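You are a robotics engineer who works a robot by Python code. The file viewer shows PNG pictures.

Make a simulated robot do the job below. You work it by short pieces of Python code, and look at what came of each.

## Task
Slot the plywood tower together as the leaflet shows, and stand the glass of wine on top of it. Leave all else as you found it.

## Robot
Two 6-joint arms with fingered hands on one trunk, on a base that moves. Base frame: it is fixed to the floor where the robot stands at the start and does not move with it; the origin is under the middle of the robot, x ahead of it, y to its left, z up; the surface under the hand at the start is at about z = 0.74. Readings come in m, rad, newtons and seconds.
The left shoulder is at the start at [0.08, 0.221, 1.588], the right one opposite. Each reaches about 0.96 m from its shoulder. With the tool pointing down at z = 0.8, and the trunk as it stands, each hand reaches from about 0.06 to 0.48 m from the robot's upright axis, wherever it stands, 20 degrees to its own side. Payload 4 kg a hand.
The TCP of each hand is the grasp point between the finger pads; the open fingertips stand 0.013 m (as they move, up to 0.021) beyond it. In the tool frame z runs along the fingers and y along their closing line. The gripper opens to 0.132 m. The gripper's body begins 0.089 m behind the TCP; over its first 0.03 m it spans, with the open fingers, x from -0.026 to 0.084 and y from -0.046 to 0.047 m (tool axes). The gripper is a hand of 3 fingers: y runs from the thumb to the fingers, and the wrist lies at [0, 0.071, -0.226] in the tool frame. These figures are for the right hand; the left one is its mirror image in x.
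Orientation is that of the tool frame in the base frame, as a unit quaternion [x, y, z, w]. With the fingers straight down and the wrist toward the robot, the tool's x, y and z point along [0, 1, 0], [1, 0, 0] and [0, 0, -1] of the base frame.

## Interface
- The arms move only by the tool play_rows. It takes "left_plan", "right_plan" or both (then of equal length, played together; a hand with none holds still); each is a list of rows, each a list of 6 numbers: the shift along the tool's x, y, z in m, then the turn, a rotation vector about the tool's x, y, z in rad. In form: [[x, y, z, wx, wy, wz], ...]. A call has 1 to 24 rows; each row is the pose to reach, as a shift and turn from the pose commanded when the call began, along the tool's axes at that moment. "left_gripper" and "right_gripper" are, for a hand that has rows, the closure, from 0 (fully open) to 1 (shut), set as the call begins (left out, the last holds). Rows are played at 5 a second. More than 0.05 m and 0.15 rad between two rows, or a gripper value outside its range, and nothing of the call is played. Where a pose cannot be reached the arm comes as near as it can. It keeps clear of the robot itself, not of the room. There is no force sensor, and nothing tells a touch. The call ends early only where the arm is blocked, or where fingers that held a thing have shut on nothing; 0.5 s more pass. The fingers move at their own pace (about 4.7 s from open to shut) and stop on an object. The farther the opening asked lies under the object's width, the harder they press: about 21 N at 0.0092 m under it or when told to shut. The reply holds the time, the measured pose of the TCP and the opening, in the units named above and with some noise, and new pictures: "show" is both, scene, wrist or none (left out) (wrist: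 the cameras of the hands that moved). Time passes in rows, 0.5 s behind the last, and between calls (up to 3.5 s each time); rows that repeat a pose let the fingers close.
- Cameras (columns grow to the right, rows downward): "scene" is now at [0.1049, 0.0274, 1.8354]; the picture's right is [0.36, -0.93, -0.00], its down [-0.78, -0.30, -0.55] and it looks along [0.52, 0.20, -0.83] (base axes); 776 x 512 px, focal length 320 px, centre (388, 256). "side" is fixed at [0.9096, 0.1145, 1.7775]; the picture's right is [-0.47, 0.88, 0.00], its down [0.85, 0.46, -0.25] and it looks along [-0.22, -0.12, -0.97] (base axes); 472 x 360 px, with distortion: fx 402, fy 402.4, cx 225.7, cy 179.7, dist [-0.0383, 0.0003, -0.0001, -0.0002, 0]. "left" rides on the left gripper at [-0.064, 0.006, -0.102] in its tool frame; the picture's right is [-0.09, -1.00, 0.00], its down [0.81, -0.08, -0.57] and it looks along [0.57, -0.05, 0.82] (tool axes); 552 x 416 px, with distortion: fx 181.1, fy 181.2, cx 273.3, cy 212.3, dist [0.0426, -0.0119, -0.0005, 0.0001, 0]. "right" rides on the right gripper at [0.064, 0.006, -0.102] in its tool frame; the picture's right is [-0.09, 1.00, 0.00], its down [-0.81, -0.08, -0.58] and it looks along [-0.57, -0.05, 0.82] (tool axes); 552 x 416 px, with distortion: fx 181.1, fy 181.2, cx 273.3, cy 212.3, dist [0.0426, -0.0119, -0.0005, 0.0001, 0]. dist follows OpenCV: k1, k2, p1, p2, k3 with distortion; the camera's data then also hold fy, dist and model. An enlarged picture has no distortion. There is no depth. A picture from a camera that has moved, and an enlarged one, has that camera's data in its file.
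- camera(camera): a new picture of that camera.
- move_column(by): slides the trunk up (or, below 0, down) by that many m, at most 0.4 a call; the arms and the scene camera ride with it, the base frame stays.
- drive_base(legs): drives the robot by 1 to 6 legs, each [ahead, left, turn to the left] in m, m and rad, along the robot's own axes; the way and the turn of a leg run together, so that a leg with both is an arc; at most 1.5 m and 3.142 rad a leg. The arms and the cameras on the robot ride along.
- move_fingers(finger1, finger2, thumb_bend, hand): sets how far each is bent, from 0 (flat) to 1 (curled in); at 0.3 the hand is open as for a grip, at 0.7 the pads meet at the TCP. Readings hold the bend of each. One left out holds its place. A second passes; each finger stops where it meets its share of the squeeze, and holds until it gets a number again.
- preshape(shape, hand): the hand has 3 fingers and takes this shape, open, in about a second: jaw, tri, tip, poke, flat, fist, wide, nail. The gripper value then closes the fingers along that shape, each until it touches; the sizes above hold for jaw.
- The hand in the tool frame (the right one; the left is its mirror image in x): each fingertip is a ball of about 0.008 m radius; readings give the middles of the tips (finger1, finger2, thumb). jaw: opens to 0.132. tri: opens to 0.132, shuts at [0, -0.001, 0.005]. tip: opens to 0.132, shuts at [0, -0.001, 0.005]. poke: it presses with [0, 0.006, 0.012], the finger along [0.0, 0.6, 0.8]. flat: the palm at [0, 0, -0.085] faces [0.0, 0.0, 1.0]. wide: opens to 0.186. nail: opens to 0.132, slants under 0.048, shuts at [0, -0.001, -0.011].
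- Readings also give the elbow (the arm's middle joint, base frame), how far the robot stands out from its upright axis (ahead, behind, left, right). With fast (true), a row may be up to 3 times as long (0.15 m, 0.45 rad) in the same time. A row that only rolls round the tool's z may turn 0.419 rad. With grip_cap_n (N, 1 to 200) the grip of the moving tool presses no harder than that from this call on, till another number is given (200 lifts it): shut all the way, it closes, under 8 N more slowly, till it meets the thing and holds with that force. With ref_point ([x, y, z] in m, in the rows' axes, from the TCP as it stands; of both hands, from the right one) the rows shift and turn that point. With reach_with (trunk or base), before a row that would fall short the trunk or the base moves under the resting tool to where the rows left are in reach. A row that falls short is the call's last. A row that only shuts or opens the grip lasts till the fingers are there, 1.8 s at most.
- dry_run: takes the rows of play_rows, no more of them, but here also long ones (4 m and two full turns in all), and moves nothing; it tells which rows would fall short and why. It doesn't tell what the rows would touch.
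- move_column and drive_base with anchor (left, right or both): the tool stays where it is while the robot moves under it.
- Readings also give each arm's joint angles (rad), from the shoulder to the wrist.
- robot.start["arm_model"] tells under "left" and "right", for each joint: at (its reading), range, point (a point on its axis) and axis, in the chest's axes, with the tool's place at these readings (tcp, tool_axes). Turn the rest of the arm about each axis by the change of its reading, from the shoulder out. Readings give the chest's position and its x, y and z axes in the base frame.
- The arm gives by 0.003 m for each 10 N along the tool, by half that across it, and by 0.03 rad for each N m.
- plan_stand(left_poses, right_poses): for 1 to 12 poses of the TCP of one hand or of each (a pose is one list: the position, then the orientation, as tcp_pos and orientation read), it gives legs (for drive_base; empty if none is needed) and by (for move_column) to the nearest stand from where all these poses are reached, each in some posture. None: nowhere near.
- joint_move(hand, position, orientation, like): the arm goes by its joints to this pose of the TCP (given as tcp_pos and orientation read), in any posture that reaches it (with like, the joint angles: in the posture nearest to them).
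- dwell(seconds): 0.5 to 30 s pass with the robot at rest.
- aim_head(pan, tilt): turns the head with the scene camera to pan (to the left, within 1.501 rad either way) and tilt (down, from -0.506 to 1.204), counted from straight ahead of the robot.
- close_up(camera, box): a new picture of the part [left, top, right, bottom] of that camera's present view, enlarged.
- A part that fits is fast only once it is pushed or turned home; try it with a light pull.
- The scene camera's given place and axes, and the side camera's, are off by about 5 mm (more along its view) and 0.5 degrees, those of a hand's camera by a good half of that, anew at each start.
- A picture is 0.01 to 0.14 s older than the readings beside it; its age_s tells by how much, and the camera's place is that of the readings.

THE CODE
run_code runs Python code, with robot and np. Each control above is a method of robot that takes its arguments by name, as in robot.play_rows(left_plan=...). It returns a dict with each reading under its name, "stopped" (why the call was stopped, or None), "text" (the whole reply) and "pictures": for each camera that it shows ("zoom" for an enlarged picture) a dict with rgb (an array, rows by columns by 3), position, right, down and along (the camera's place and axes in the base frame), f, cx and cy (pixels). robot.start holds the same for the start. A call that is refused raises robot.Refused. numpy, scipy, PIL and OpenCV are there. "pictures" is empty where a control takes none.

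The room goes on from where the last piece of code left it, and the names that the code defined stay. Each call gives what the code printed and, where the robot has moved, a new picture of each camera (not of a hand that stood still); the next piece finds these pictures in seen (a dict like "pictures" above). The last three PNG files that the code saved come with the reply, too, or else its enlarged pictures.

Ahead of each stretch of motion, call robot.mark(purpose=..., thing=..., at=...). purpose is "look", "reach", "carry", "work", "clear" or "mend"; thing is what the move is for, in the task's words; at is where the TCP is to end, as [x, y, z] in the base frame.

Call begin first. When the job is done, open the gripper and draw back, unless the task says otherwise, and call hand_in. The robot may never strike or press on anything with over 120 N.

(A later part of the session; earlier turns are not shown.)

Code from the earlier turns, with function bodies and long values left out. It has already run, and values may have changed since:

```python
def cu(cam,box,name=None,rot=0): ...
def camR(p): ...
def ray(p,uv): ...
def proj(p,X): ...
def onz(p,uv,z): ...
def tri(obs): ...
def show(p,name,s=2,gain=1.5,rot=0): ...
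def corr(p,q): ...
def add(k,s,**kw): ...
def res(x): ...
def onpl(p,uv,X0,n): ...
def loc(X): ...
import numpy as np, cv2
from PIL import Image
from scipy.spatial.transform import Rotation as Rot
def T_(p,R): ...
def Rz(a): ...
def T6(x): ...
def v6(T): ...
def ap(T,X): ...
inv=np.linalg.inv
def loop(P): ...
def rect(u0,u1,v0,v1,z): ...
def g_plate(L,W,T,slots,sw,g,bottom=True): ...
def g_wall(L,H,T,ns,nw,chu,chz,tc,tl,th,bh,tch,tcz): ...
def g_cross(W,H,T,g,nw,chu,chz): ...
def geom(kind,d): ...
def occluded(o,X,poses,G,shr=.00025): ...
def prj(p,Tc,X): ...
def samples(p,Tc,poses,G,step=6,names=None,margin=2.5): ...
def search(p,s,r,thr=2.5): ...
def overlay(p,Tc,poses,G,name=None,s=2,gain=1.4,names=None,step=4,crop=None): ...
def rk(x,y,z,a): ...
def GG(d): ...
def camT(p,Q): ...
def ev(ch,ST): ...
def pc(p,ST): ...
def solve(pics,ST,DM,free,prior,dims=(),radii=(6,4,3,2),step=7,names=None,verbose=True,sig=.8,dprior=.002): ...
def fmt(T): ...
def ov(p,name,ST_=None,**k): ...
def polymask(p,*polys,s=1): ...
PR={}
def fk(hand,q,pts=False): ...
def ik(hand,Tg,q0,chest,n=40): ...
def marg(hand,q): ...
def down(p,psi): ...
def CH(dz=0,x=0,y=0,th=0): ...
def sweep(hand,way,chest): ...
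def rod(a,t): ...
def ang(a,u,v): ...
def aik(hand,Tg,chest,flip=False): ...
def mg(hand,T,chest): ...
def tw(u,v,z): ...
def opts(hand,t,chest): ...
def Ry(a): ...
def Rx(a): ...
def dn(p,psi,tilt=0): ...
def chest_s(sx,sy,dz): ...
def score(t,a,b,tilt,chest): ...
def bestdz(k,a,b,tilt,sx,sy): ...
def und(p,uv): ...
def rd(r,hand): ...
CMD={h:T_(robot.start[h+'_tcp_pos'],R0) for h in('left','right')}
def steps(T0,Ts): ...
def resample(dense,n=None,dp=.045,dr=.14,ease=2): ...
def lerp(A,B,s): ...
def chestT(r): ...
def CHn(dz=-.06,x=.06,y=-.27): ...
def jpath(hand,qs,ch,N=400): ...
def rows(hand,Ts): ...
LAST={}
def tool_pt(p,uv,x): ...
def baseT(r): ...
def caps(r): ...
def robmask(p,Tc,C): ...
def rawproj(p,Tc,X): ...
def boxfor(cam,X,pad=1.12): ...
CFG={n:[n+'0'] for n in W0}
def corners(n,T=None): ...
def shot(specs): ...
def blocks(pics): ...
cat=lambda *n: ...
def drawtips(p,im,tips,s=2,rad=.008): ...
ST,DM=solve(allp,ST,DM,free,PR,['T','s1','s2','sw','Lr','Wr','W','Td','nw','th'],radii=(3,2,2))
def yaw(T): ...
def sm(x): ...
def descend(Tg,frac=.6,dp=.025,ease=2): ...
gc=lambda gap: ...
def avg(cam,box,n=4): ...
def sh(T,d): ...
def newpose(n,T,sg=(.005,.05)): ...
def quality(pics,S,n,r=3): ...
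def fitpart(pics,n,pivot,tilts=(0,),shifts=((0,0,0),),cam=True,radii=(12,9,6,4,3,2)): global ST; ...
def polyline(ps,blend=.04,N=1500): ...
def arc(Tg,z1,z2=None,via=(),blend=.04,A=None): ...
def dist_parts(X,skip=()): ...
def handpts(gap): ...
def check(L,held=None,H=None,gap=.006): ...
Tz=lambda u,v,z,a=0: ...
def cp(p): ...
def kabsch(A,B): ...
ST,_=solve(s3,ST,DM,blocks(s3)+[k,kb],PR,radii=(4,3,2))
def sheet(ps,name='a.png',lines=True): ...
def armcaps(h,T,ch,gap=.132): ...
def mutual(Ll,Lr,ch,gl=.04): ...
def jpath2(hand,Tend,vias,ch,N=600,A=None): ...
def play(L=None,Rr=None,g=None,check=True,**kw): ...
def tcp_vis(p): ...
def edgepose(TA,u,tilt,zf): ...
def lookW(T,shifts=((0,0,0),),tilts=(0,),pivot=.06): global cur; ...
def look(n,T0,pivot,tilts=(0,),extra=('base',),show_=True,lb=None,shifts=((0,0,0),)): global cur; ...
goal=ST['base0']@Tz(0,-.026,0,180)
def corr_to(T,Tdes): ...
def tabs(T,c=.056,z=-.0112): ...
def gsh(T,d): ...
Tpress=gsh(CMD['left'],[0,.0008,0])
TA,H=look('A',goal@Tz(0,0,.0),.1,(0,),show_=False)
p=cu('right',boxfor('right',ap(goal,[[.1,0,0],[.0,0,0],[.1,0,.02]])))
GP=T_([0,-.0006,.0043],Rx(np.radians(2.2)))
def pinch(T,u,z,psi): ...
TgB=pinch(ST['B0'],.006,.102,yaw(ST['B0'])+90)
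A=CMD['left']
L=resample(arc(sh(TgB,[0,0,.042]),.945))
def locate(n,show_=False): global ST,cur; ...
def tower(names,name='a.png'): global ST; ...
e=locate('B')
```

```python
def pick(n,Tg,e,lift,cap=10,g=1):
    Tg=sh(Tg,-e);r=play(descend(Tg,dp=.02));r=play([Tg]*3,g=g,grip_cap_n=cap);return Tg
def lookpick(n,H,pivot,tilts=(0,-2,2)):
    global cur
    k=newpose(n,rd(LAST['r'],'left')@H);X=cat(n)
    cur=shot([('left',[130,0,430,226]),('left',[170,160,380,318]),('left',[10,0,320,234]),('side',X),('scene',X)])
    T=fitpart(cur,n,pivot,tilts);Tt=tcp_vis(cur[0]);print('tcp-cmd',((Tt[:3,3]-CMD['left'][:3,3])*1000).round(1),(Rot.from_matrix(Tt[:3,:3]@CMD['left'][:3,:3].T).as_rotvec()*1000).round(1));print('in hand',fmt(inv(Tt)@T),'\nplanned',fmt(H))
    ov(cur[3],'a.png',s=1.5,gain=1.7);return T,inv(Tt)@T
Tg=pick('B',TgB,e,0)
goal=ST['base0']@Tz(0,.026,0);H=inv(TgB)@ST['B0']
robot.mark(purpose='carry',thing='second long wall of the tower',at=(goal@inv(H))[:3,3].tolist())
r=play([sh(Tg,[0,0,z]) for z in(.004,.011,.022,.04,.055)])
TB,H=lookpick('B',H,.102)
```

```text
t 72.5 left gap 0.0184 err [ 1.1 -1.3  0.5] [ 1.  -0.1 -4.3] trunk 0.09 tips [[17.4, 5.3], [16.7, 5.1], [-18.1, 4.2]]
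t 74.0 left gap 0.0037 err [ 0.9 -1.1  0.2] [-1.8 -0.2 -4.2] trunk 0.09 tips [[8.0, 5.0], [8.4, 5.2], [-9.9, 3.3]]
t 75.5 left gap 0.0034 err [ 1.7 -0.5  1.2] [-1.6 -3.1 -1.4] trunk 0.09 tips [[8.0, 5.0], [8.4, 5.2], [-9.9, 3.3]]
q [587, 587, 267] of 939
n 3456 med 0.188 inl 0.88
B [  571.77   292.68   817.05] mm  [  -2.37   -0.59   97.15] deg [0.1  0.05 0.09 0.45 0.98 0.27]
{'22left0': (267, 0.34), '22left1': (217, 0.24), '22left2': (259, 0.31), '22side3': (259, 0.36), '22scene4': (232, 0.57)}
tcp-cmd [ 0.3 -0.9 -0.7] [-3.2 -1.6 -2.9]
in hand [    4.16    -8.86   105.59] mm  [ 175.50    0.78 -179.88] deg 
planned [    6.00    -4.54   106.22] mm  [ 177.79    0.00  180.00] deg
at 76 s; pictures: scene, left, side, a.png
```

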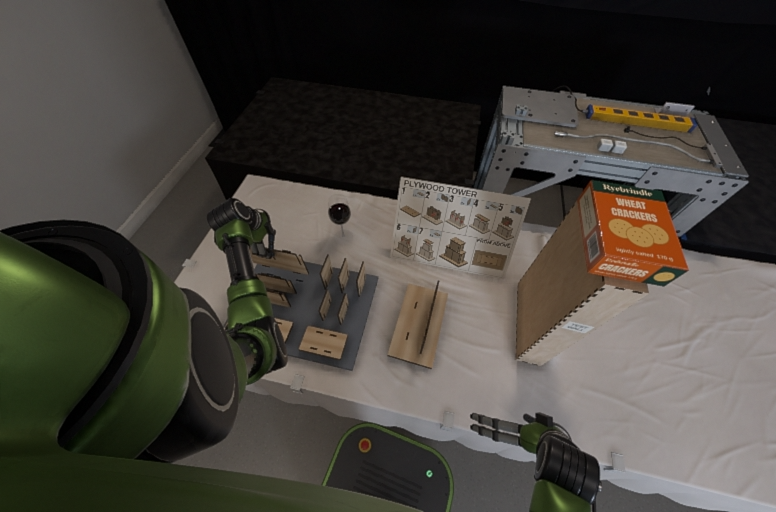

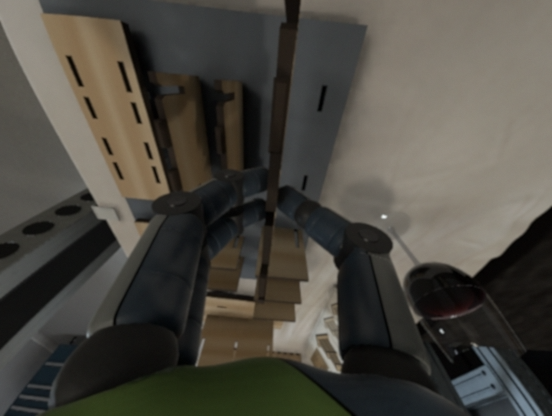

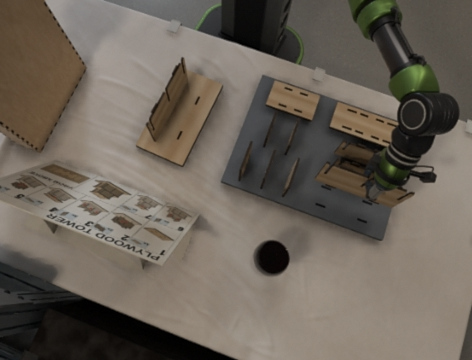

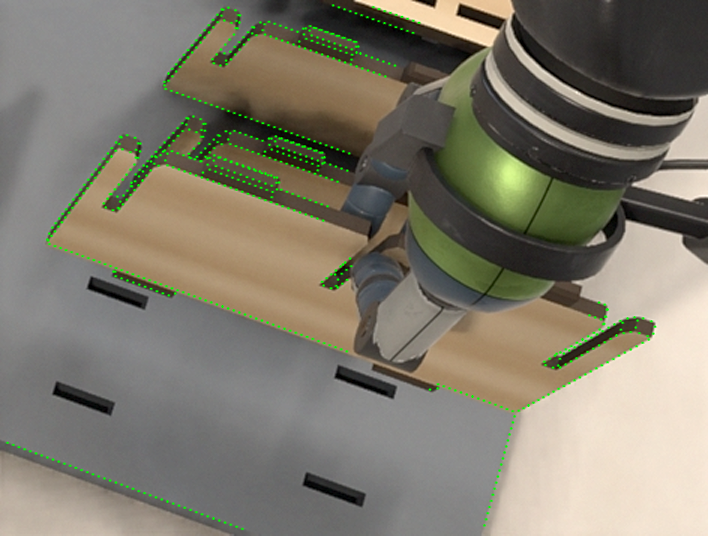

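```python
Tg=sh(goal,[0,0,.022])@inv(TB)@CMD['left']
Dn=arc(Tg,1.005,.965,via=[(.57,-.09,1.0)],blend=.03);i=next(i for i,T in enumerate(Dn) if T[2,3]>.985)
L1=resample(Dn[:i+1],dp=.03);check(L1,'B',H);r=play(L1)
TB,H=lookpick('B',H,.102)
```

```text
5 rows; clear mm 59C/45rack 67C/48C 81C/48C 98C/48C 109C/49C | min joint margin 0.47
t 76.9 left gap 0.0034 err [ 1.2 -0.9 -0.3] [-1.6 -3.2  2.2] trunk 0.09 tips [[8.0, 5.0], [8.4, 5.2], [-9.9, 3.3]]
q [645, 645, 644] of 973
n 3425 med 0.182 inl 0.92
B [  574.31   292.39   877.86] mm  [  -3.24   -0.51   97.17] deg [0.07 0.04 0.08 0.38 0.79 0.29]
{'23left0': (268, 0.27), '23left1': (219, 0.35), '23left2': (252, 0.23), '23side3': (269, 0.15), '23scene4': (247, 0.17)}
tcp-cmd [ 1.1 -0.2 -1.4] [-2.8 -1.9  0.3]
in hand [    4.40   -10.55   105.52] mm  [ 174.64    0.69 -179.92] deg 
planned [    4.16    -8.86   105.59] mm  [ 175.50    0.78 -179.88] deg
at 77 s; pictures: scene, left, side, a.png
```

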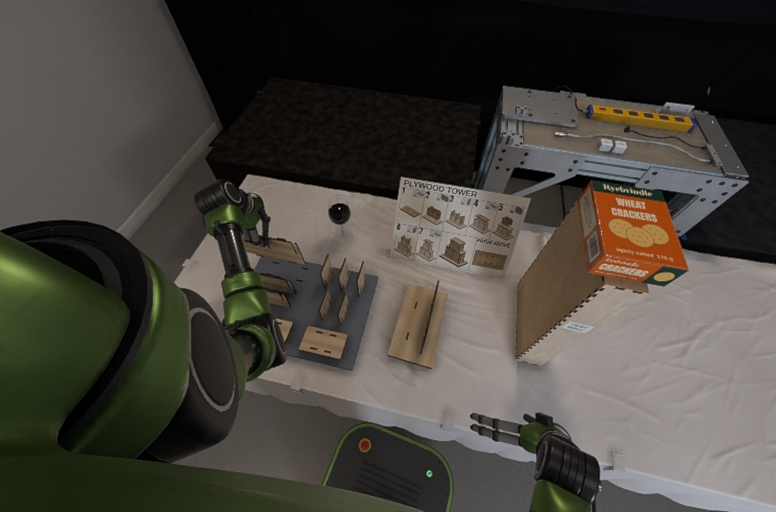

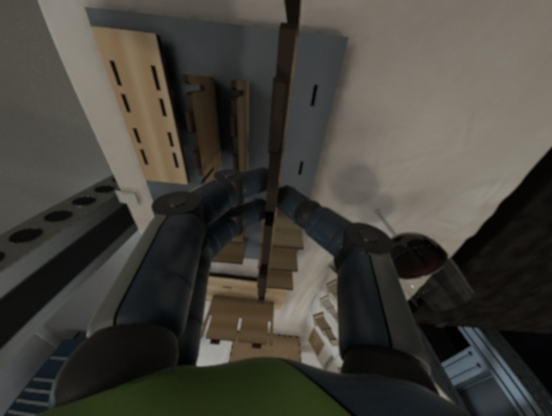

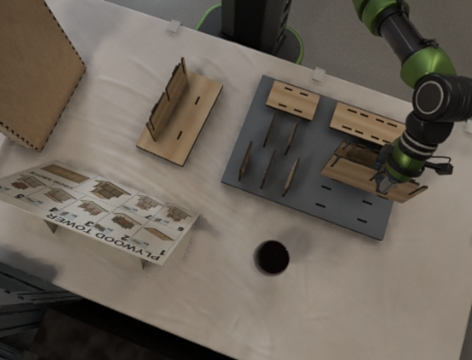

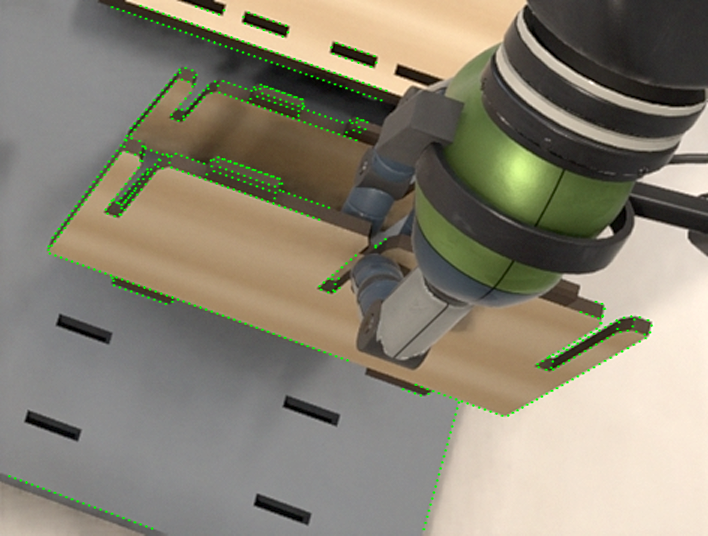

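```python
def rollH(H,piv,deg): Pv=Tz(0,0,piv);return H@Pv@T_([0,0,0],Rx(np.radians(deg)))@inv(Pv)
H=rollH(H,.102,-.45)
Tg=sh(goal,[0,0,.020])@inv(H)
L=resample(arc(Tg,1.015,.975,via=[(.57,-.08,1.005)],blend=.03));check(L+[goal@inv(H)],'B',H);check([goal@inv(H)]*2,'B',H,gap=.015)
```

```text
17 rows; clear mm 118C/53C 132C/47X1 140C/33X1 137X1/27X1 127X1/28X1 127X1/24X1 125X2/24X1 125X3/22X2 124X3/21X3 127X3/21X3 136X3/50X3 121A/76A 88A/52A 49A/46A 24A/23base 13A/8base 2A/0base | min joint margin 0.29
2 rows; clear mm 0A/0Y2 0A/0base | min joint margin 0.57
at 77 s; pictures: none, as the robot has not moved
```

```python
p=cu('left',[140,130,420,341]);im=cv2.resize(p['rgb'],None,fx=2.5,fy=2.5,interpolation=cv2.INTER_CUBIC);im=(255*np.clip(im/255*2.5,0,1)**.8).astype(np.uint8)
hp,hr=handpts(.002)
for i in list(range(0,18,5))+list(range(36,54,1))[::2]: drawtips(p,im,[hp[i]],2.5,hr[i])
Image.fromarray(im).save('a.png');pf2=p
```

```text
at 77 s; pictures: a.png
```

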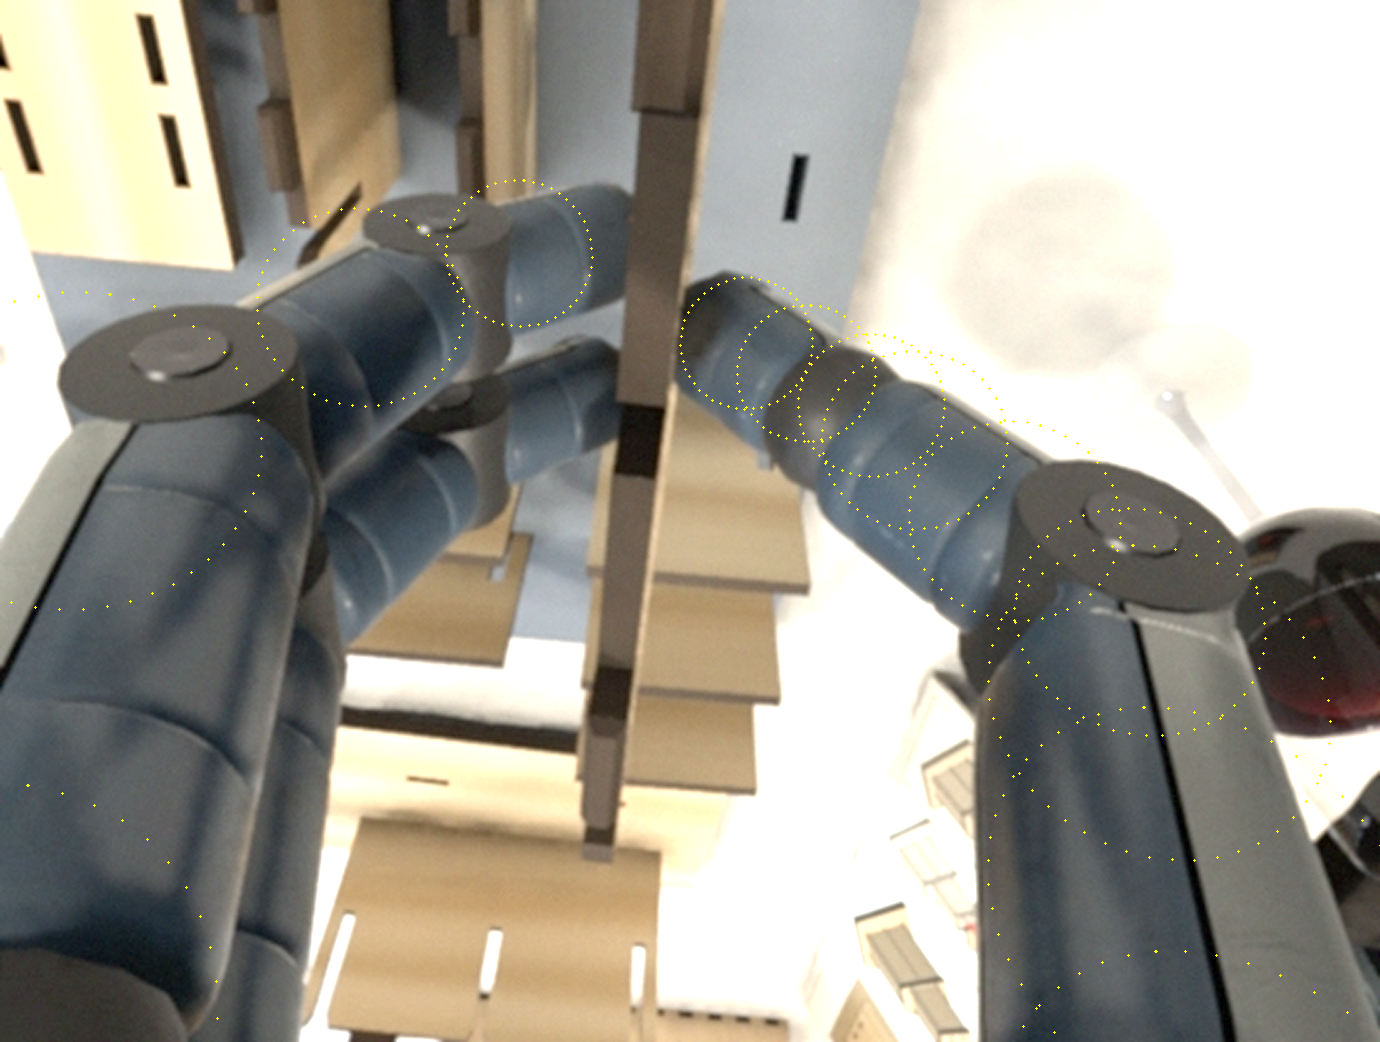

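```python
L=resample(arc(Tg,1.022,.98,via=[(.57,-.08,1.012)],blend=.03));r=play(L)
TB,H=look('B',rd(r,'left')@H,.102,(0,-1.5,1.5));tabs(TB)
```

```text
t 81.3 left gap 0.0033 err [ 3.3 -1.9  2.2] [-2.8  0.5  2.9] trunk 0.09 tips [[8.0, 5.0], [8.4, 5.2], [-11.3, 3.1]]
q [531, 531, 531] of 751
n 3232 med 0.159 inl 0.91
B [  575.09  -177.09   781.95] mm  [   1.00   -0.17    3.85] deg [0.12 0.05 0.1  0.5  1.11 0.34]
{'24left0': (280, 0.19), '24left1': (262, 0.28), '24side2': (98, 0.16), '24scene3': (161, 0.33), '24right4': (187, 0.14)}
tcp-cmd [ 2.1 -1.5  1.3] [-2.9  0.8  2.1]
in hand [    3.82    -9.50   105.45] mm  [ 175.36    0.92 -179.93] deg
to goal [    2.43    -0.06    21.44] mm  [   1.01   -0.17    0.11] deg
tab tips [[2.46, 0.03, 10.07], [2.46, 0.24, 10.42]]
at 81 s; pictures: scene, left, side, a.png
```

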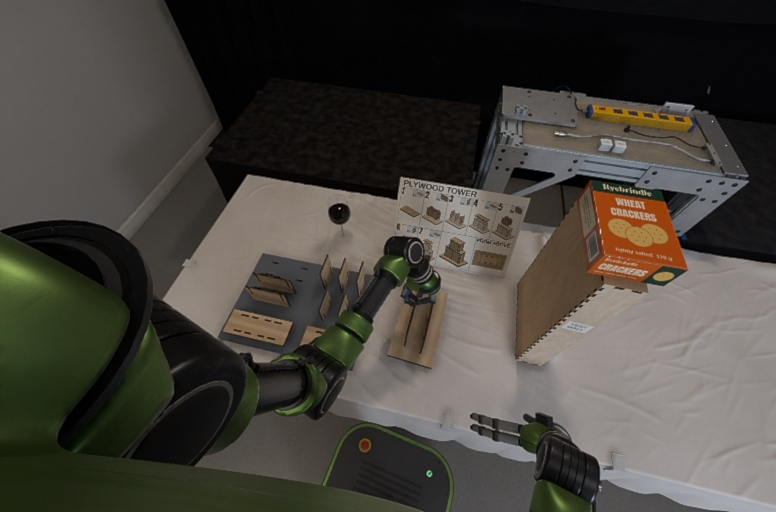

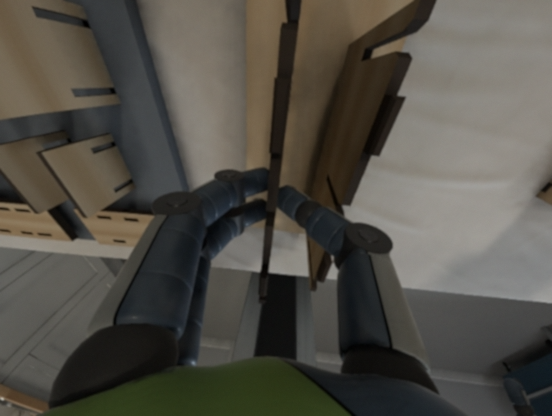

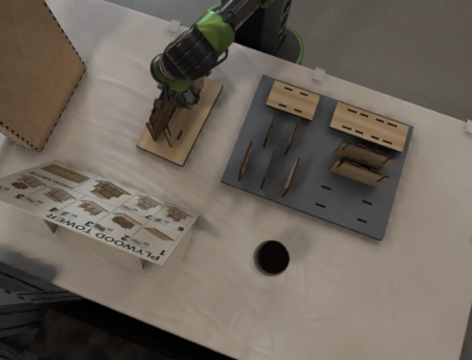

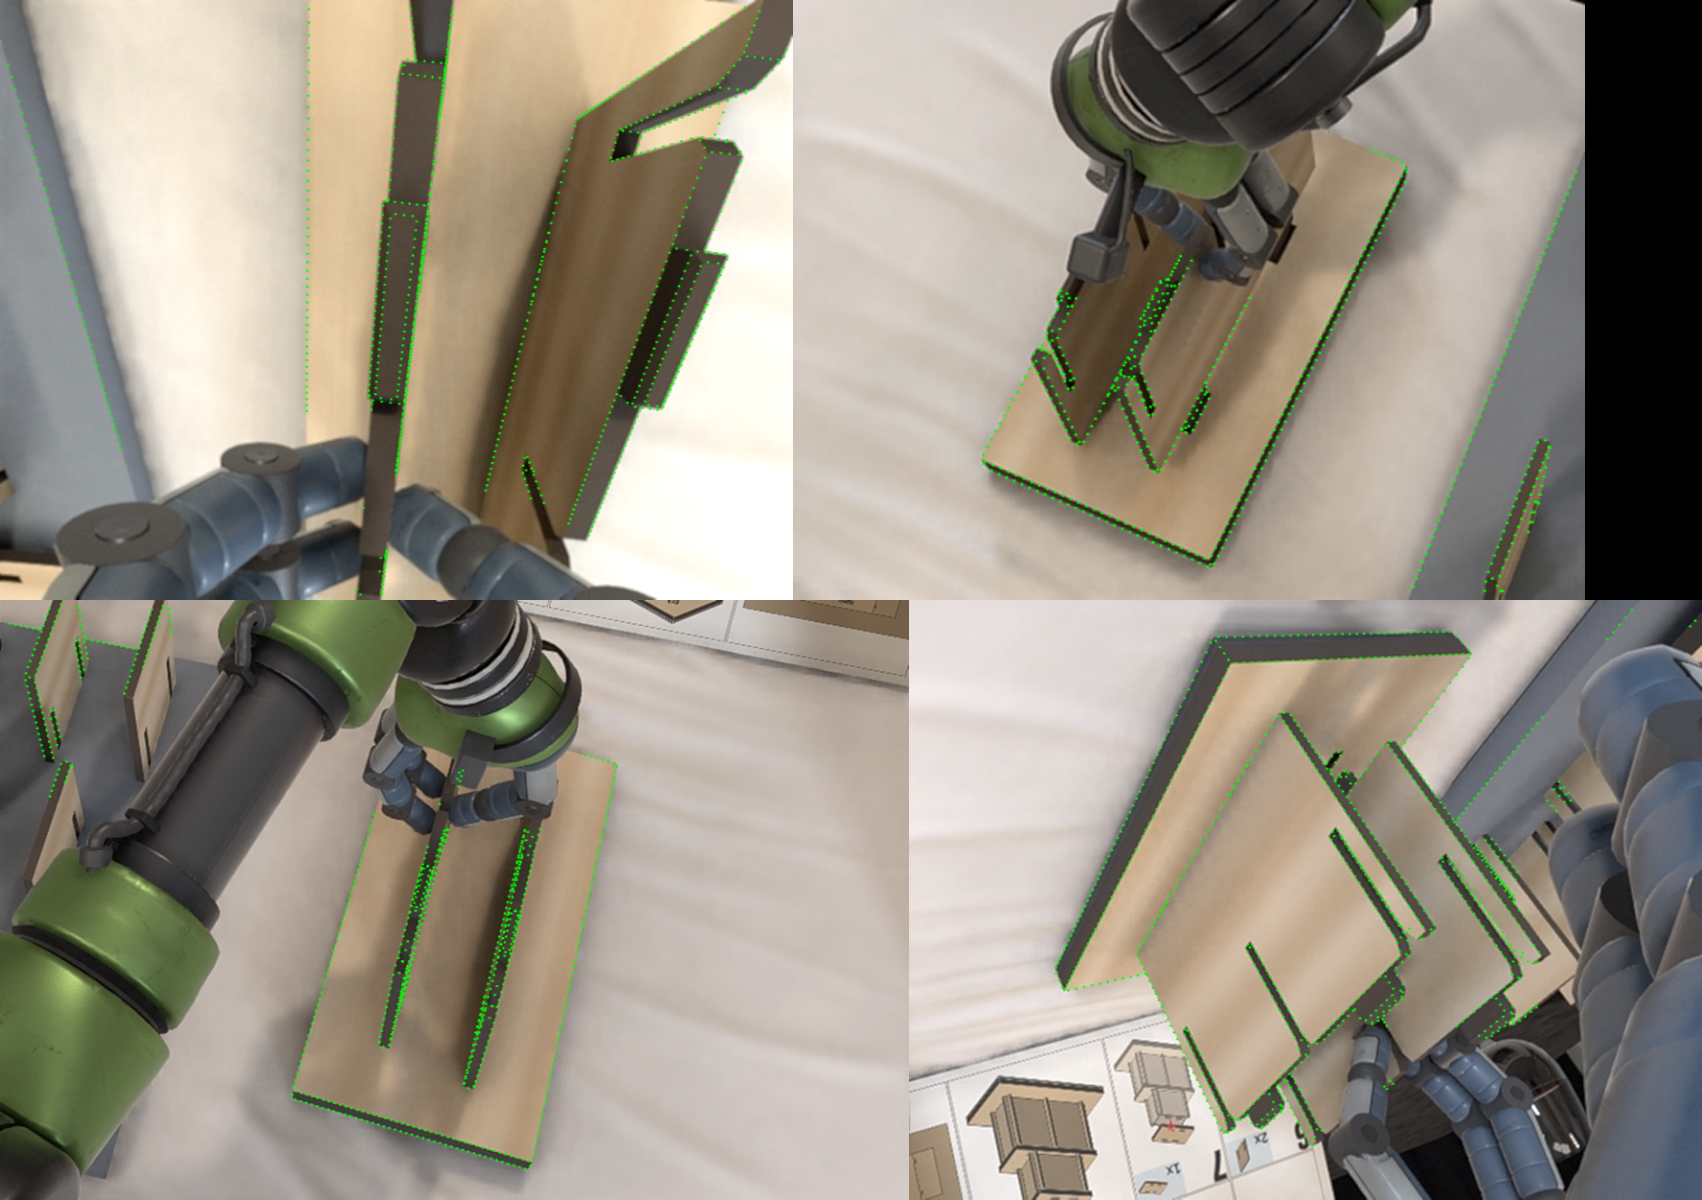

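```python
def tabs(T,c=.056,z=-.0112):
    a=ap(inv(goal)@T,[[-c,0,z],[c,0,z]])*1000-[[-c*1000,0,0],[c*1000,0,0]];print('tab tips',a.round(2).tolist());return a
Tg=corr_to(TB,goal@Tz(0,0,.0132)@T_([0,0,0],Rx(np.radians(.3))))
r=play([lerp(CMD['left'],Tg,.6),Tg])
TB,H=look('B',goal@Tz(0,0,.013),.102,(0,-1,1),show_=False);a=tabs(TB)
if np.abs(a[:,:2]).max()<1.1:
    A=gsh(CMD['left'],np.r_[-a[:,:2].mean(0)*.0008,0]);z0=(inv(goal)@TB)[2,3]*1000
    robot.mark(purpose='work',thing='second long wall, into the base slots',at=sh(A,[0,0,-.013])[:3,3].tolist())
    r=play([sh(A,[0,0,-z/1000]) for z in(1.2,3.5,6,9,12,z0+2,z0+4.5)])
    TB,H=look('B',goal@Tz(0,0,.001),.102,(0,),shifts=[(0,0,0),(0,0,.004),(0,0,.009)],show_=False);tabs(TB)
sheet(cur)
```

```text
t 82.3 left gap 0.0033 err [2.8 0.1 1.6] [ 3.8 -1.9  4.9] trunk 0.09 tips [[8.0, 5.0], [8.4, 5.2], [-11.3, 3.1]]
q [529, 529, 529] of 741
n 3236 med 0.157 inl 0.91
B [  572.72  -175.12   772.72] mm  [   0.58   -0.27    3.83] deg [0.12 0.05 0.1  0.5  1.13 0.33]
{'25left0': (281, 0.13), '25left1': (262, 0.24), '25side2': (101, 0.25), '25scene3': (149, 0.3), '25right4': (184, 0.14)}
tcp-cmd [1.7 0.1 0.4] [ 1.8 -3.7  3.8]
in hand [    3.84    -9.44   105.50] mm  [ 175.39    0.91 -179.93] deg
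to goal [    0.20     2.06    12.21] mm  [   0.58   -0.27    0.10] deg
tab tips [[0.25, 2.08, 0.75], [0.25, 2.27, 1.28]]
at 82 s; pictures: scene, left, side, a.png
```

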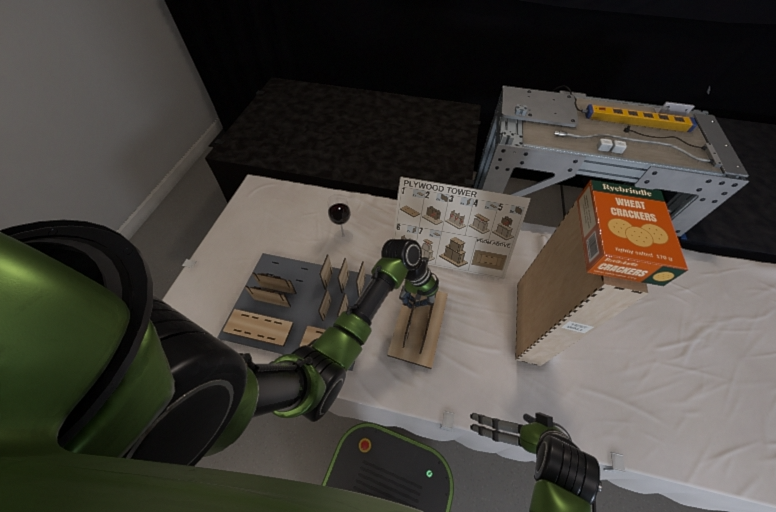

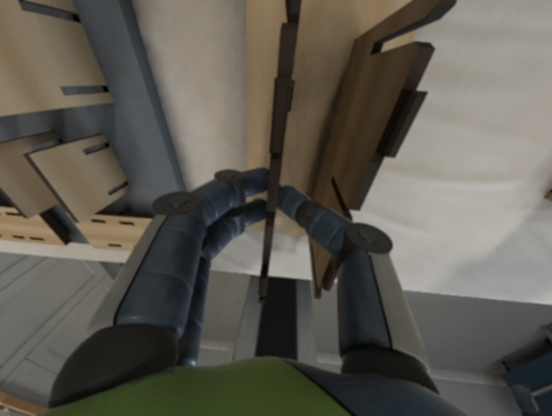

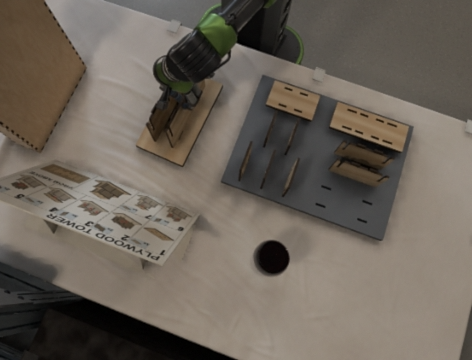

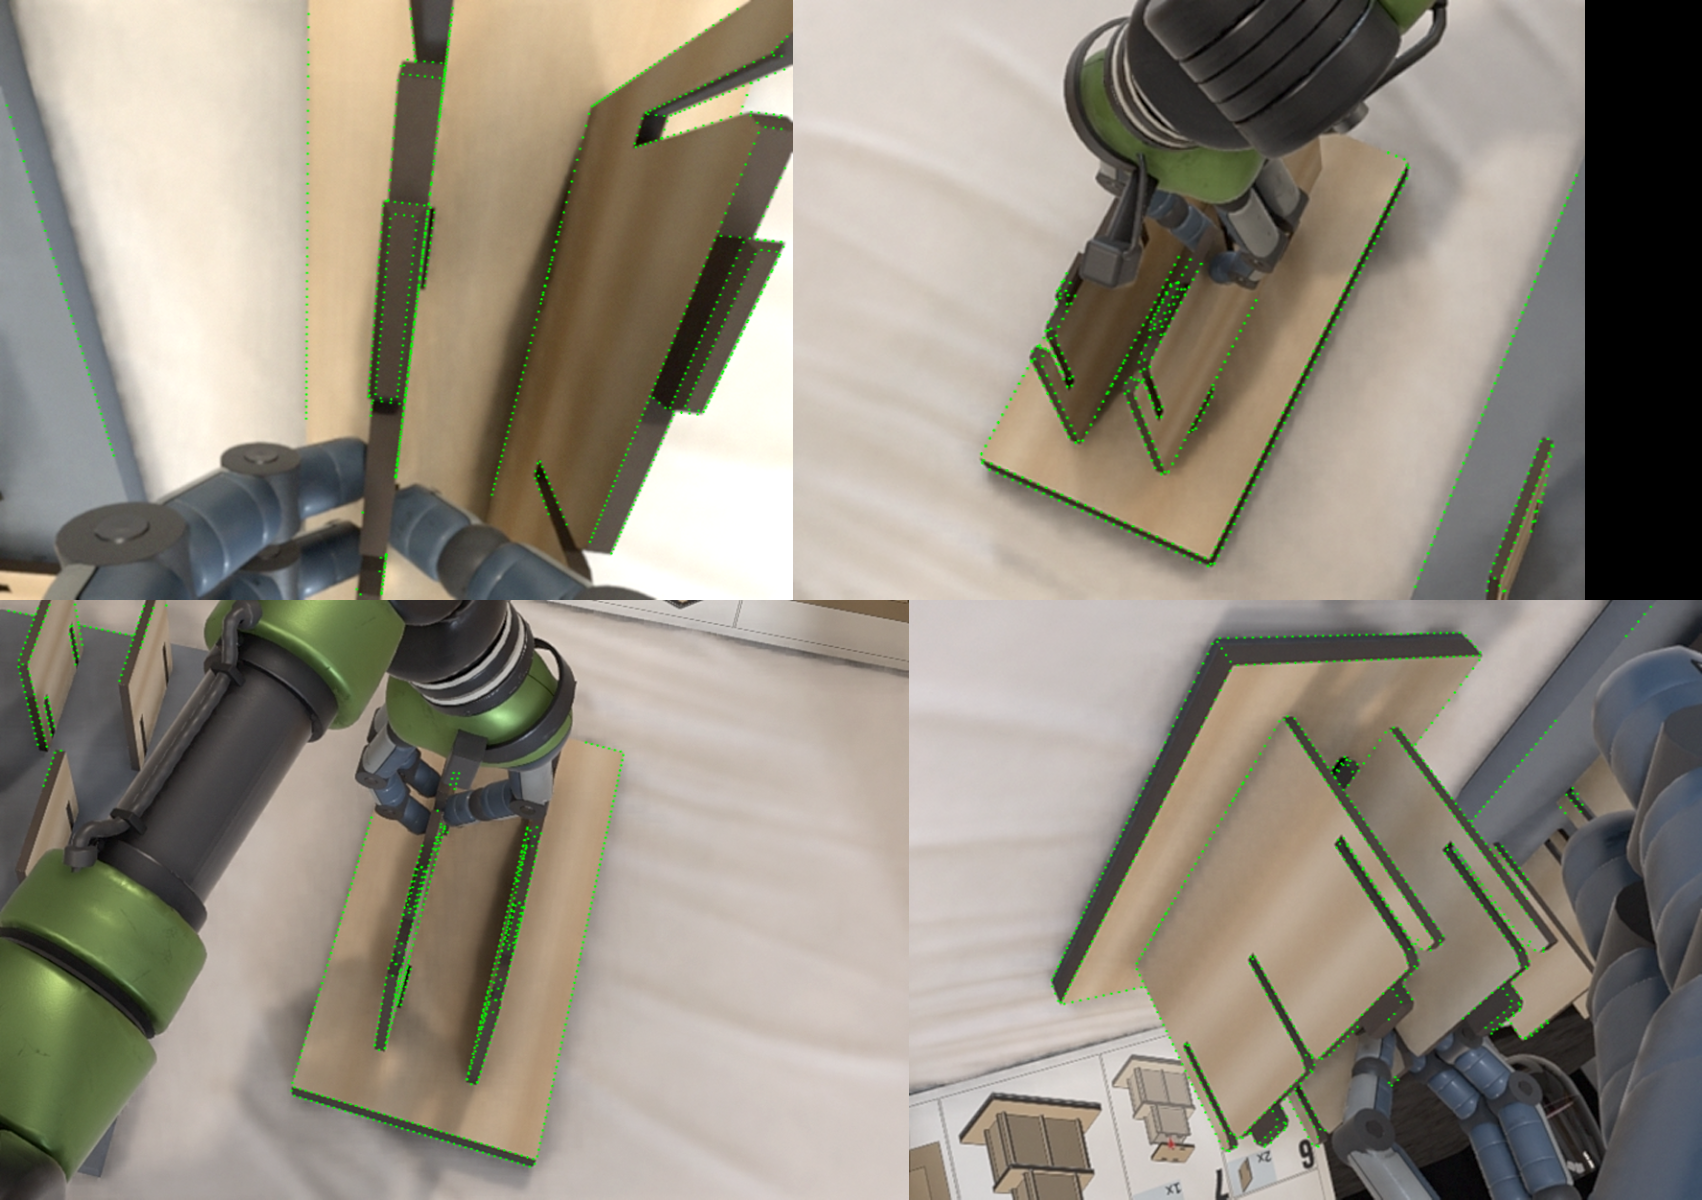

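```python
def nudge(a,dz=0,k=1.): r=play([gsh(CMD['left'],np.r_[-a[:,:2].mean(0)*.001*k,dz])])
def pushwall(n,T,a,piv,c=.056,extra=('base',),name=''):
    A=gsh(CMD['left'],np.r_[-a[:,:2].mean(0)*.0007,0]);z0=(inv(goal)@T)[2,3]*1000
    top=(inv(goal)@T@Tz(0,0,piv))[1,3]-a[:,1].mean()*.0007
    robot.mark(purpose='work',thing=name,at=sh(A,[0,0,-z0/1000])[:3,3].tolist())
    zs=(z0-11.5,z0-9.5,z0-7,z0-4,z0-1,z0+2,z0+4.5)
    r=play([gsh(A,[0,-top*f,-z/1000]) for z,f in zip(zs,(0,0,0,.4,.8,1,1))])
    T,H=look(n,goal@Tz(0,0,.001),piv,(0,),extra=extra,shifts=[(0,0,0),(0,0,.004),(0,0,.009)],show_=False);tabs(T,c);return T,H
nudge(a,.0003)
TB,H=look('B',goal@Tz(0,0,.0125),.102,(0,1),show_=False);a=tabs(TB)
if np.abs(a[:,:2]).max()<1.1: TB,H=pushwall('B',TB,a,.102,name='second long wall, into the base slots')
sheet(cur)
```

```text
t 82.8 left gap 0.0033 err [1.3 0.3 0.5] [ 3.8 -3.9  4.8] trunk 0.09 tips [[8.0, 5.0], [8.4, 5.2], [-11.3, 3.1]]
q [518, 518] of 740
n 3273 med 0.174 inl 0.91
B [  572.25  -176.56   772.44] mm  [   0.52   -0.19    3.87] deg [0.11 0.05 0.09 0.5  1.05 0.33]
{'26left0': (293, 0.24), '26left1': (265, 0.33), '26side2': (104, 0.3), '26scene3': (151, 0.28), '26right4': (182, 0.13)}
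tcp-cmd [ 1.4  0.9 -0.1] [ 1.6 -3.8  4.1]
in hand [    3.99    -9.52   105.64] mm  [ 175.35    0.82 -179.94] deg
to goal [   -0.37     0.66    11.93] mm  [   0.53   -0.19    0.13] deg
tab tips [[-0.33, 0.63, 0.55], [-0.33, 0.89, 0.92]]
t 84.5 left gap 0.0034 err [ 2.2 -1.3  2.7] [ 2.  -7.9  4.7] trunk 0.09 tips [[8.0, 5.0], [8.4, 5.2], [-11.3, 3.1]]
q [552, 552, 443] of 720
n 3135 med 0.15 inl 0.93
B [  572.19  -177.69   760.54] mm  [   0.49   -0.02    3.71] deg [0.11 0.05 0.09 0.51 1.03 0.33]
{'27left0': (275, 0.16), '27left1': (263, 0.21), '27side2': (92, 0.2), '27scene3': (142, 0.2), '27right4': (172, 0.12)}
tcp-cmd [ 1.5 -0.3  3.6] [ 1.4 -7.1  3.4]
in hand [    4.70    -9.58   104.79] mm  [ 175.34    0.48 -179.79] deg
to goal [   -0.50    -0.46     0.04] mm  [   0.49   -0.03   -0.03] deg
tab tips [[-0.49, -0.34, -11.19], [-0.49, -0.4, -11.14]]
at 85 s; pictures: scene, left, side, a.png
```

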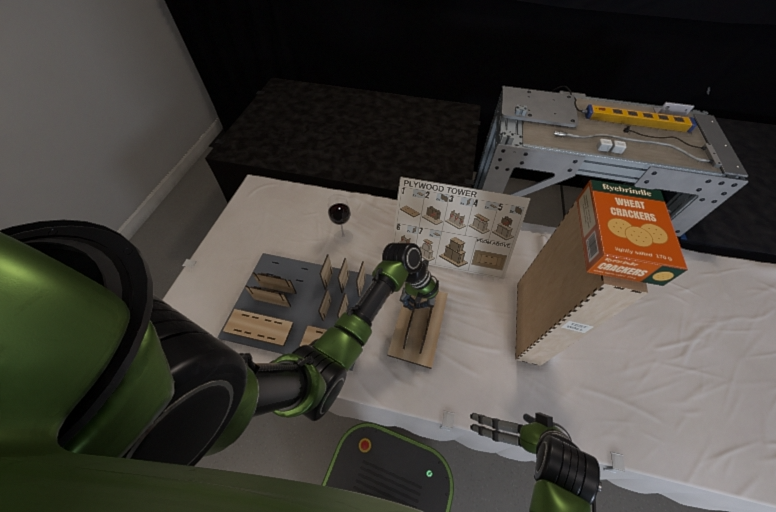

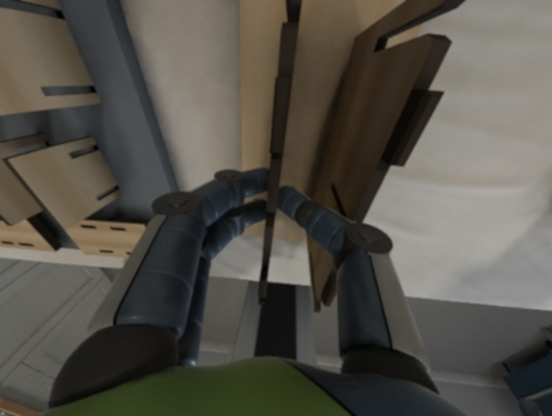

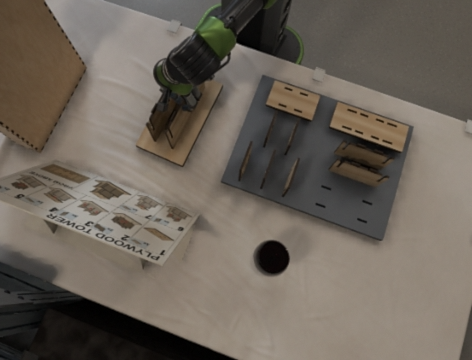

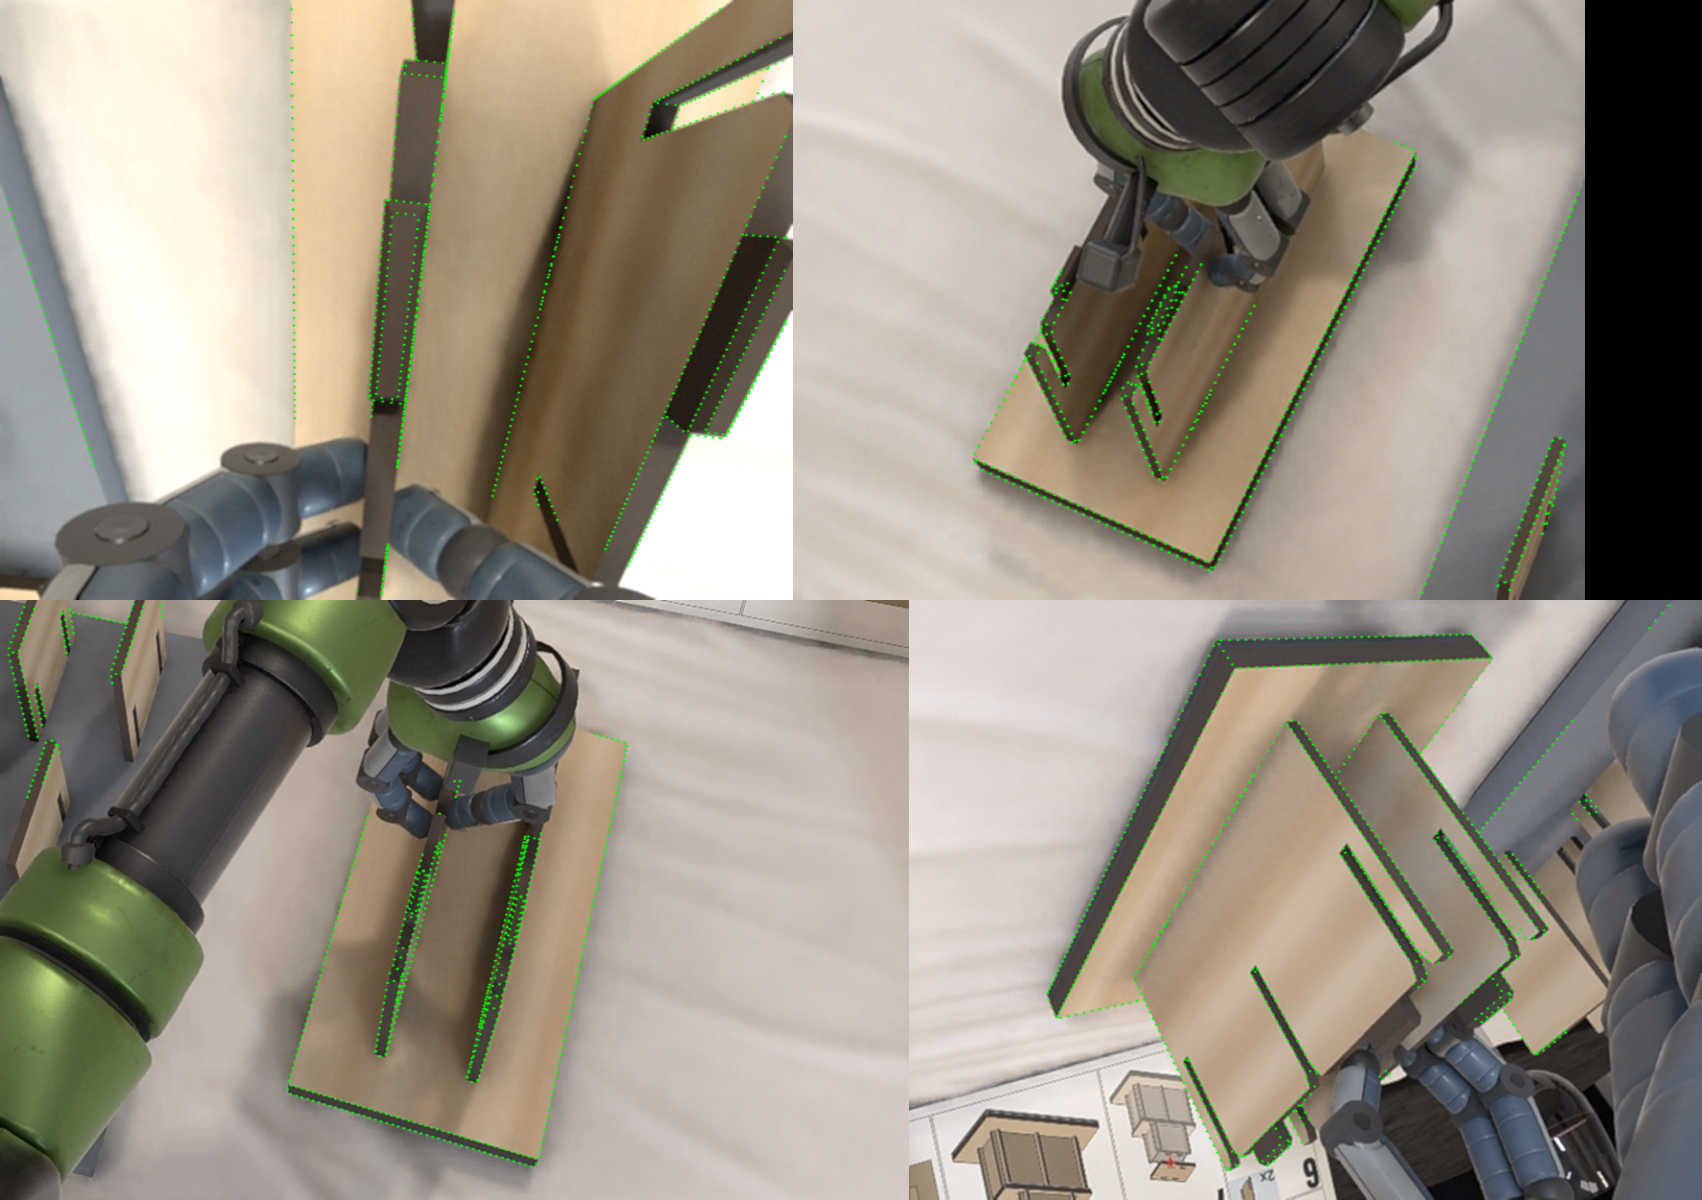

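```python
GP=T_([0,-.0008,.0042],Rx(np.radians(4.5)))
ch=chestT(r)
PLAN={'X3':.088,'X2':0,'X1':-.088}
for n,u in PLAN.items():
    T0=ST[n+'0'];Tg=pinch(T0,0,.103,yaw(T0)-90);H_=inv(Tg)@T0;g_=ST['base0']@Tz(u,0,0,-90)
    print(n,[round(mg('left',T,ch),2) for T in(Tg,sh(Tg,[0,0,.16]),sh(g_,[0,0,.16])@inv(H_),g_@inv(H_))],aik('left',sh(Tg,[0,0,.16]),ch).round(2),aik('left',sh(g_,[0,0,.16])@inv(H_),ch).round(2))
TgX=pinch(ST['X30'],0,.103,yaw(ST['X30'])-90);Tpre=sh(TgX,[0,0,.04])
A=sh(CMD['left'],[0,.001,.0045]);A1=sh(A,[0,0,.06]);B1=sh(Tpre,[0,0,.03])
d0=[lerp(A,A1,s) for s in np.linspace(0,1,80)]+jpath2('left',B1,[],ch,A=A1)+[lerp(B1,Tpre,s) for s in np.linspace(0,1,40)]
L=resample(d0,n=23,ease=1);print([s.max() for s in steps(A,L)]);check(L,gap=.018)
for T in L[::2]: print(T[:3,3].round(3),T[:3,2].round(2),aik('left',T,ch).round(2))
```

```text
X3 [np.float64(0.46), np.float64(0.09), np.float64(0.21), np.float64(0.33)] [ 0.04  0.35  0.    1.59 -0.66 -1.92 -1.72] [-0.31  0.35  0.    1.61 -0.22 -1.39 -2.79]
X2 [np.float64(0.53), np.float64(0.15), np.float64(0.26), np.float64(0.39)] [ 0.16  0.34  0.    1.59 -0.65 -1.85 -1.81] [-0.39  0.15  0.    1.9  -0.26 -1.49 -2.74]
X1 [np.float64(0.6), np.float64(0.22), np.float64(0.35), np.float64(0.51)] [ 0.28  0.36  0.    1.57 -0.63 -1.78 -1.9 ] [-0.5  -0.04  0.    2.13 -0.32 -1.55 -2.65]
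[np.float64(0.03384757601239537), np.float64(0.1700597290101149)]
23 rows; clear mm 3B 10B 19B 19B 25B 31B 40B 50B 57B 66B 77B 89B 95X3 87X3 78X3 69X3 60X3 53X3 47X3 40X3 38X3 39X3 16X3 | min joint margin 0.29
[ 0.576 -0.176  0.893] [-0.02  0.09 -1.  ] [-0.17  0.17  0.    1.48  0.6  -1.51  1.82]
[ 0.603 -0.152  0.924] [ 0.13  0.17 -0.98] [-0.16  0.18  0.    1.56  0.51 -1.6   1.65]
[ 0.639 -0.122  0.926] [ 0.32  0.23 -0.92] [-0.14  0.2   0.    1.54  0.39 -1.61  1.31]
[ 0.67  -0.099  0.933] [ 0.49  0.24 -0.84] [-0.12  0.21  0.    1.52  0.27 -1.63  0.97]
[ 0.694 -0.084  0.94 ] [ 0.61  0.2  -0.77] [-0.09  0.22  0.    1.5   0.16 -1.64  0.64]
[ 0.709 -0.074  0.944] [ 0.68  0.11 -0.73] [-0.07  0.24  0.    1.48  0.04 -1.65  0.3 ]
[ 0.714 -0.066  0.943] [ 0.68  0.   -0.73] [-0.05  0.25  0.    1.46 -0.09 -1.66 -0.04]
[ 0.709 -0.057  0.938] [ 0.62 -0.09 -0.78] [-0.03  0.27  0.    1.44 -0.21 -1.68 -0.38]
[ 0.695 -0.042  0.932] [ 0.5  -0.15 -0.85] [-0.01  0.28  0.    1.42 -0.33 -1.69 -0.72]
[ 0.672 -0.022  0.925] [ 0.33 -0.16 -0.93] [ 0.01  0.3   0.    1.4  -0.45 -1.7  -1.06]
[0.643 0.006 0.924] [ 0.12 -0.12 -0.99] [ 0.03  0.31  0.    1.38 -0.57 -1.72 -1.4 ]
[0.628 0.021 0.896] [ 0.01 -0.08 -1.  ] [ 0.04  0.32  0.    1.28 -0.62 -1.65 -1.51]
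at 85 s; pictures: none, as the robot has not moved
```

```python
qm=(aik('left',A1,ch)+aik('left',B1,ch))/2+[0,-.07,0,.17,0,-.2,0]
d0=[lerp(A,A1,s) for s in np.linspace(0,1,80)]+jpath2('left',B1,[qm],ch,A=A1)+[lerp(B1,Tpre,s) for s in np.linspace(0,1,40)]
L=resample(d0,n=24,ease=1);check(L,gap=.018)
robot.mark(purpose='clear',thing='second long wall of the tower',at=A1[:3,3].tolist())
r=play([lerp(CMD['left'],A,.7),A,A],g=gc(.016))
robot.mark(purpose='reach',thing='first cross piece of the tower',at=TgX[:3,3].tolist())
r=play(L,fast=True)
def tower(names,name='a.png',base=True):
    global ST
    ks=[newpose(n,ev(CFG[n],ST),[.001,.001,.002,.03,.01,.01]) for n in names];X=cat('base',*names)
    kb=[newpose('base',ev(CFG['base'],ST),[.002,.002,.0001,.0002,.0002,.01])] if base else []
    ps=shot([('scene',cat('top','Y1','Y2')),('side',cat(*names)),('side',X),('scene',X),('right',X)])
    ST,_=solve(ps,ST,DM,blocks(ps)+ks+kb,PR,radii=(8,6,4,3,2,2),step=5)
    print('base moved',fmt(inv(ST['base0'])@ev(CFG['base'],ST)))
    for n,k in zip(names,ks): print(n,'on base',fmt(inv(ev(CFG['base'],ST))@ST[k]),[v for a,v in solve.stat.items() if a[1]==n])
    if name: sheet(ps[1:],name)
    return ps
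tower(['A','B']);e=locate('X3')
```

```text
24 rows; clear mm 3B 10B 31B 32B 36B 44B 52B 61B 71B 80B 90B 98B 104X3 97X3 90X3 82X3 75X3 68X3 60X3 52X3 45X3 42X3 38X3 16X3 | min joint margin 0.15
t 85.7 left gap 0.0172 err [ 1.4 -0.1  0.6] [-2.3  0.   3.1] trunk 0.09 tips [[16.0, 4.9], [15.7, 5.2], [-17.1, 3.8]]
t 91.1 left gap 0.0178 err [0.3 0.7 0.4] [0.3 1.3 4.7] trunk 0.09 tips [[16.0, 4.9], [16.0, 4.5], [-17.1, 3.8]]
n 3123 med 0.139 inl 0.91
base moved [   -0.05    -0.04    -0.06] mm  [   0.00   -0.00   -0.02] deg
A on base [    0.23   -26.01     0.01] mm  [   0.02   -0.02 -179.92] deg [(240, 0.16), (197, 0.16), (291, 0.17), (332, 0.13)]
B on base [   -0.42    25.77     0.02] mm  [  -0.02   -0.02   -0.02] deg [(182, 0.15), (154, 0.15), (269, 0.17), (223, 0.14)]
n 1619 med 0.157 inl 0.93
tcp-cmd [0.1 0.4 0.3] [ 0.3 -0.7  1.5] {'29left0': (75, 0.33), '29left1': (71, 0.26), '29left2': (75, 0.27), '29left3': (54, 0.15)}
at 91 s; pictures: scene, left, side, a.png, b.png
```

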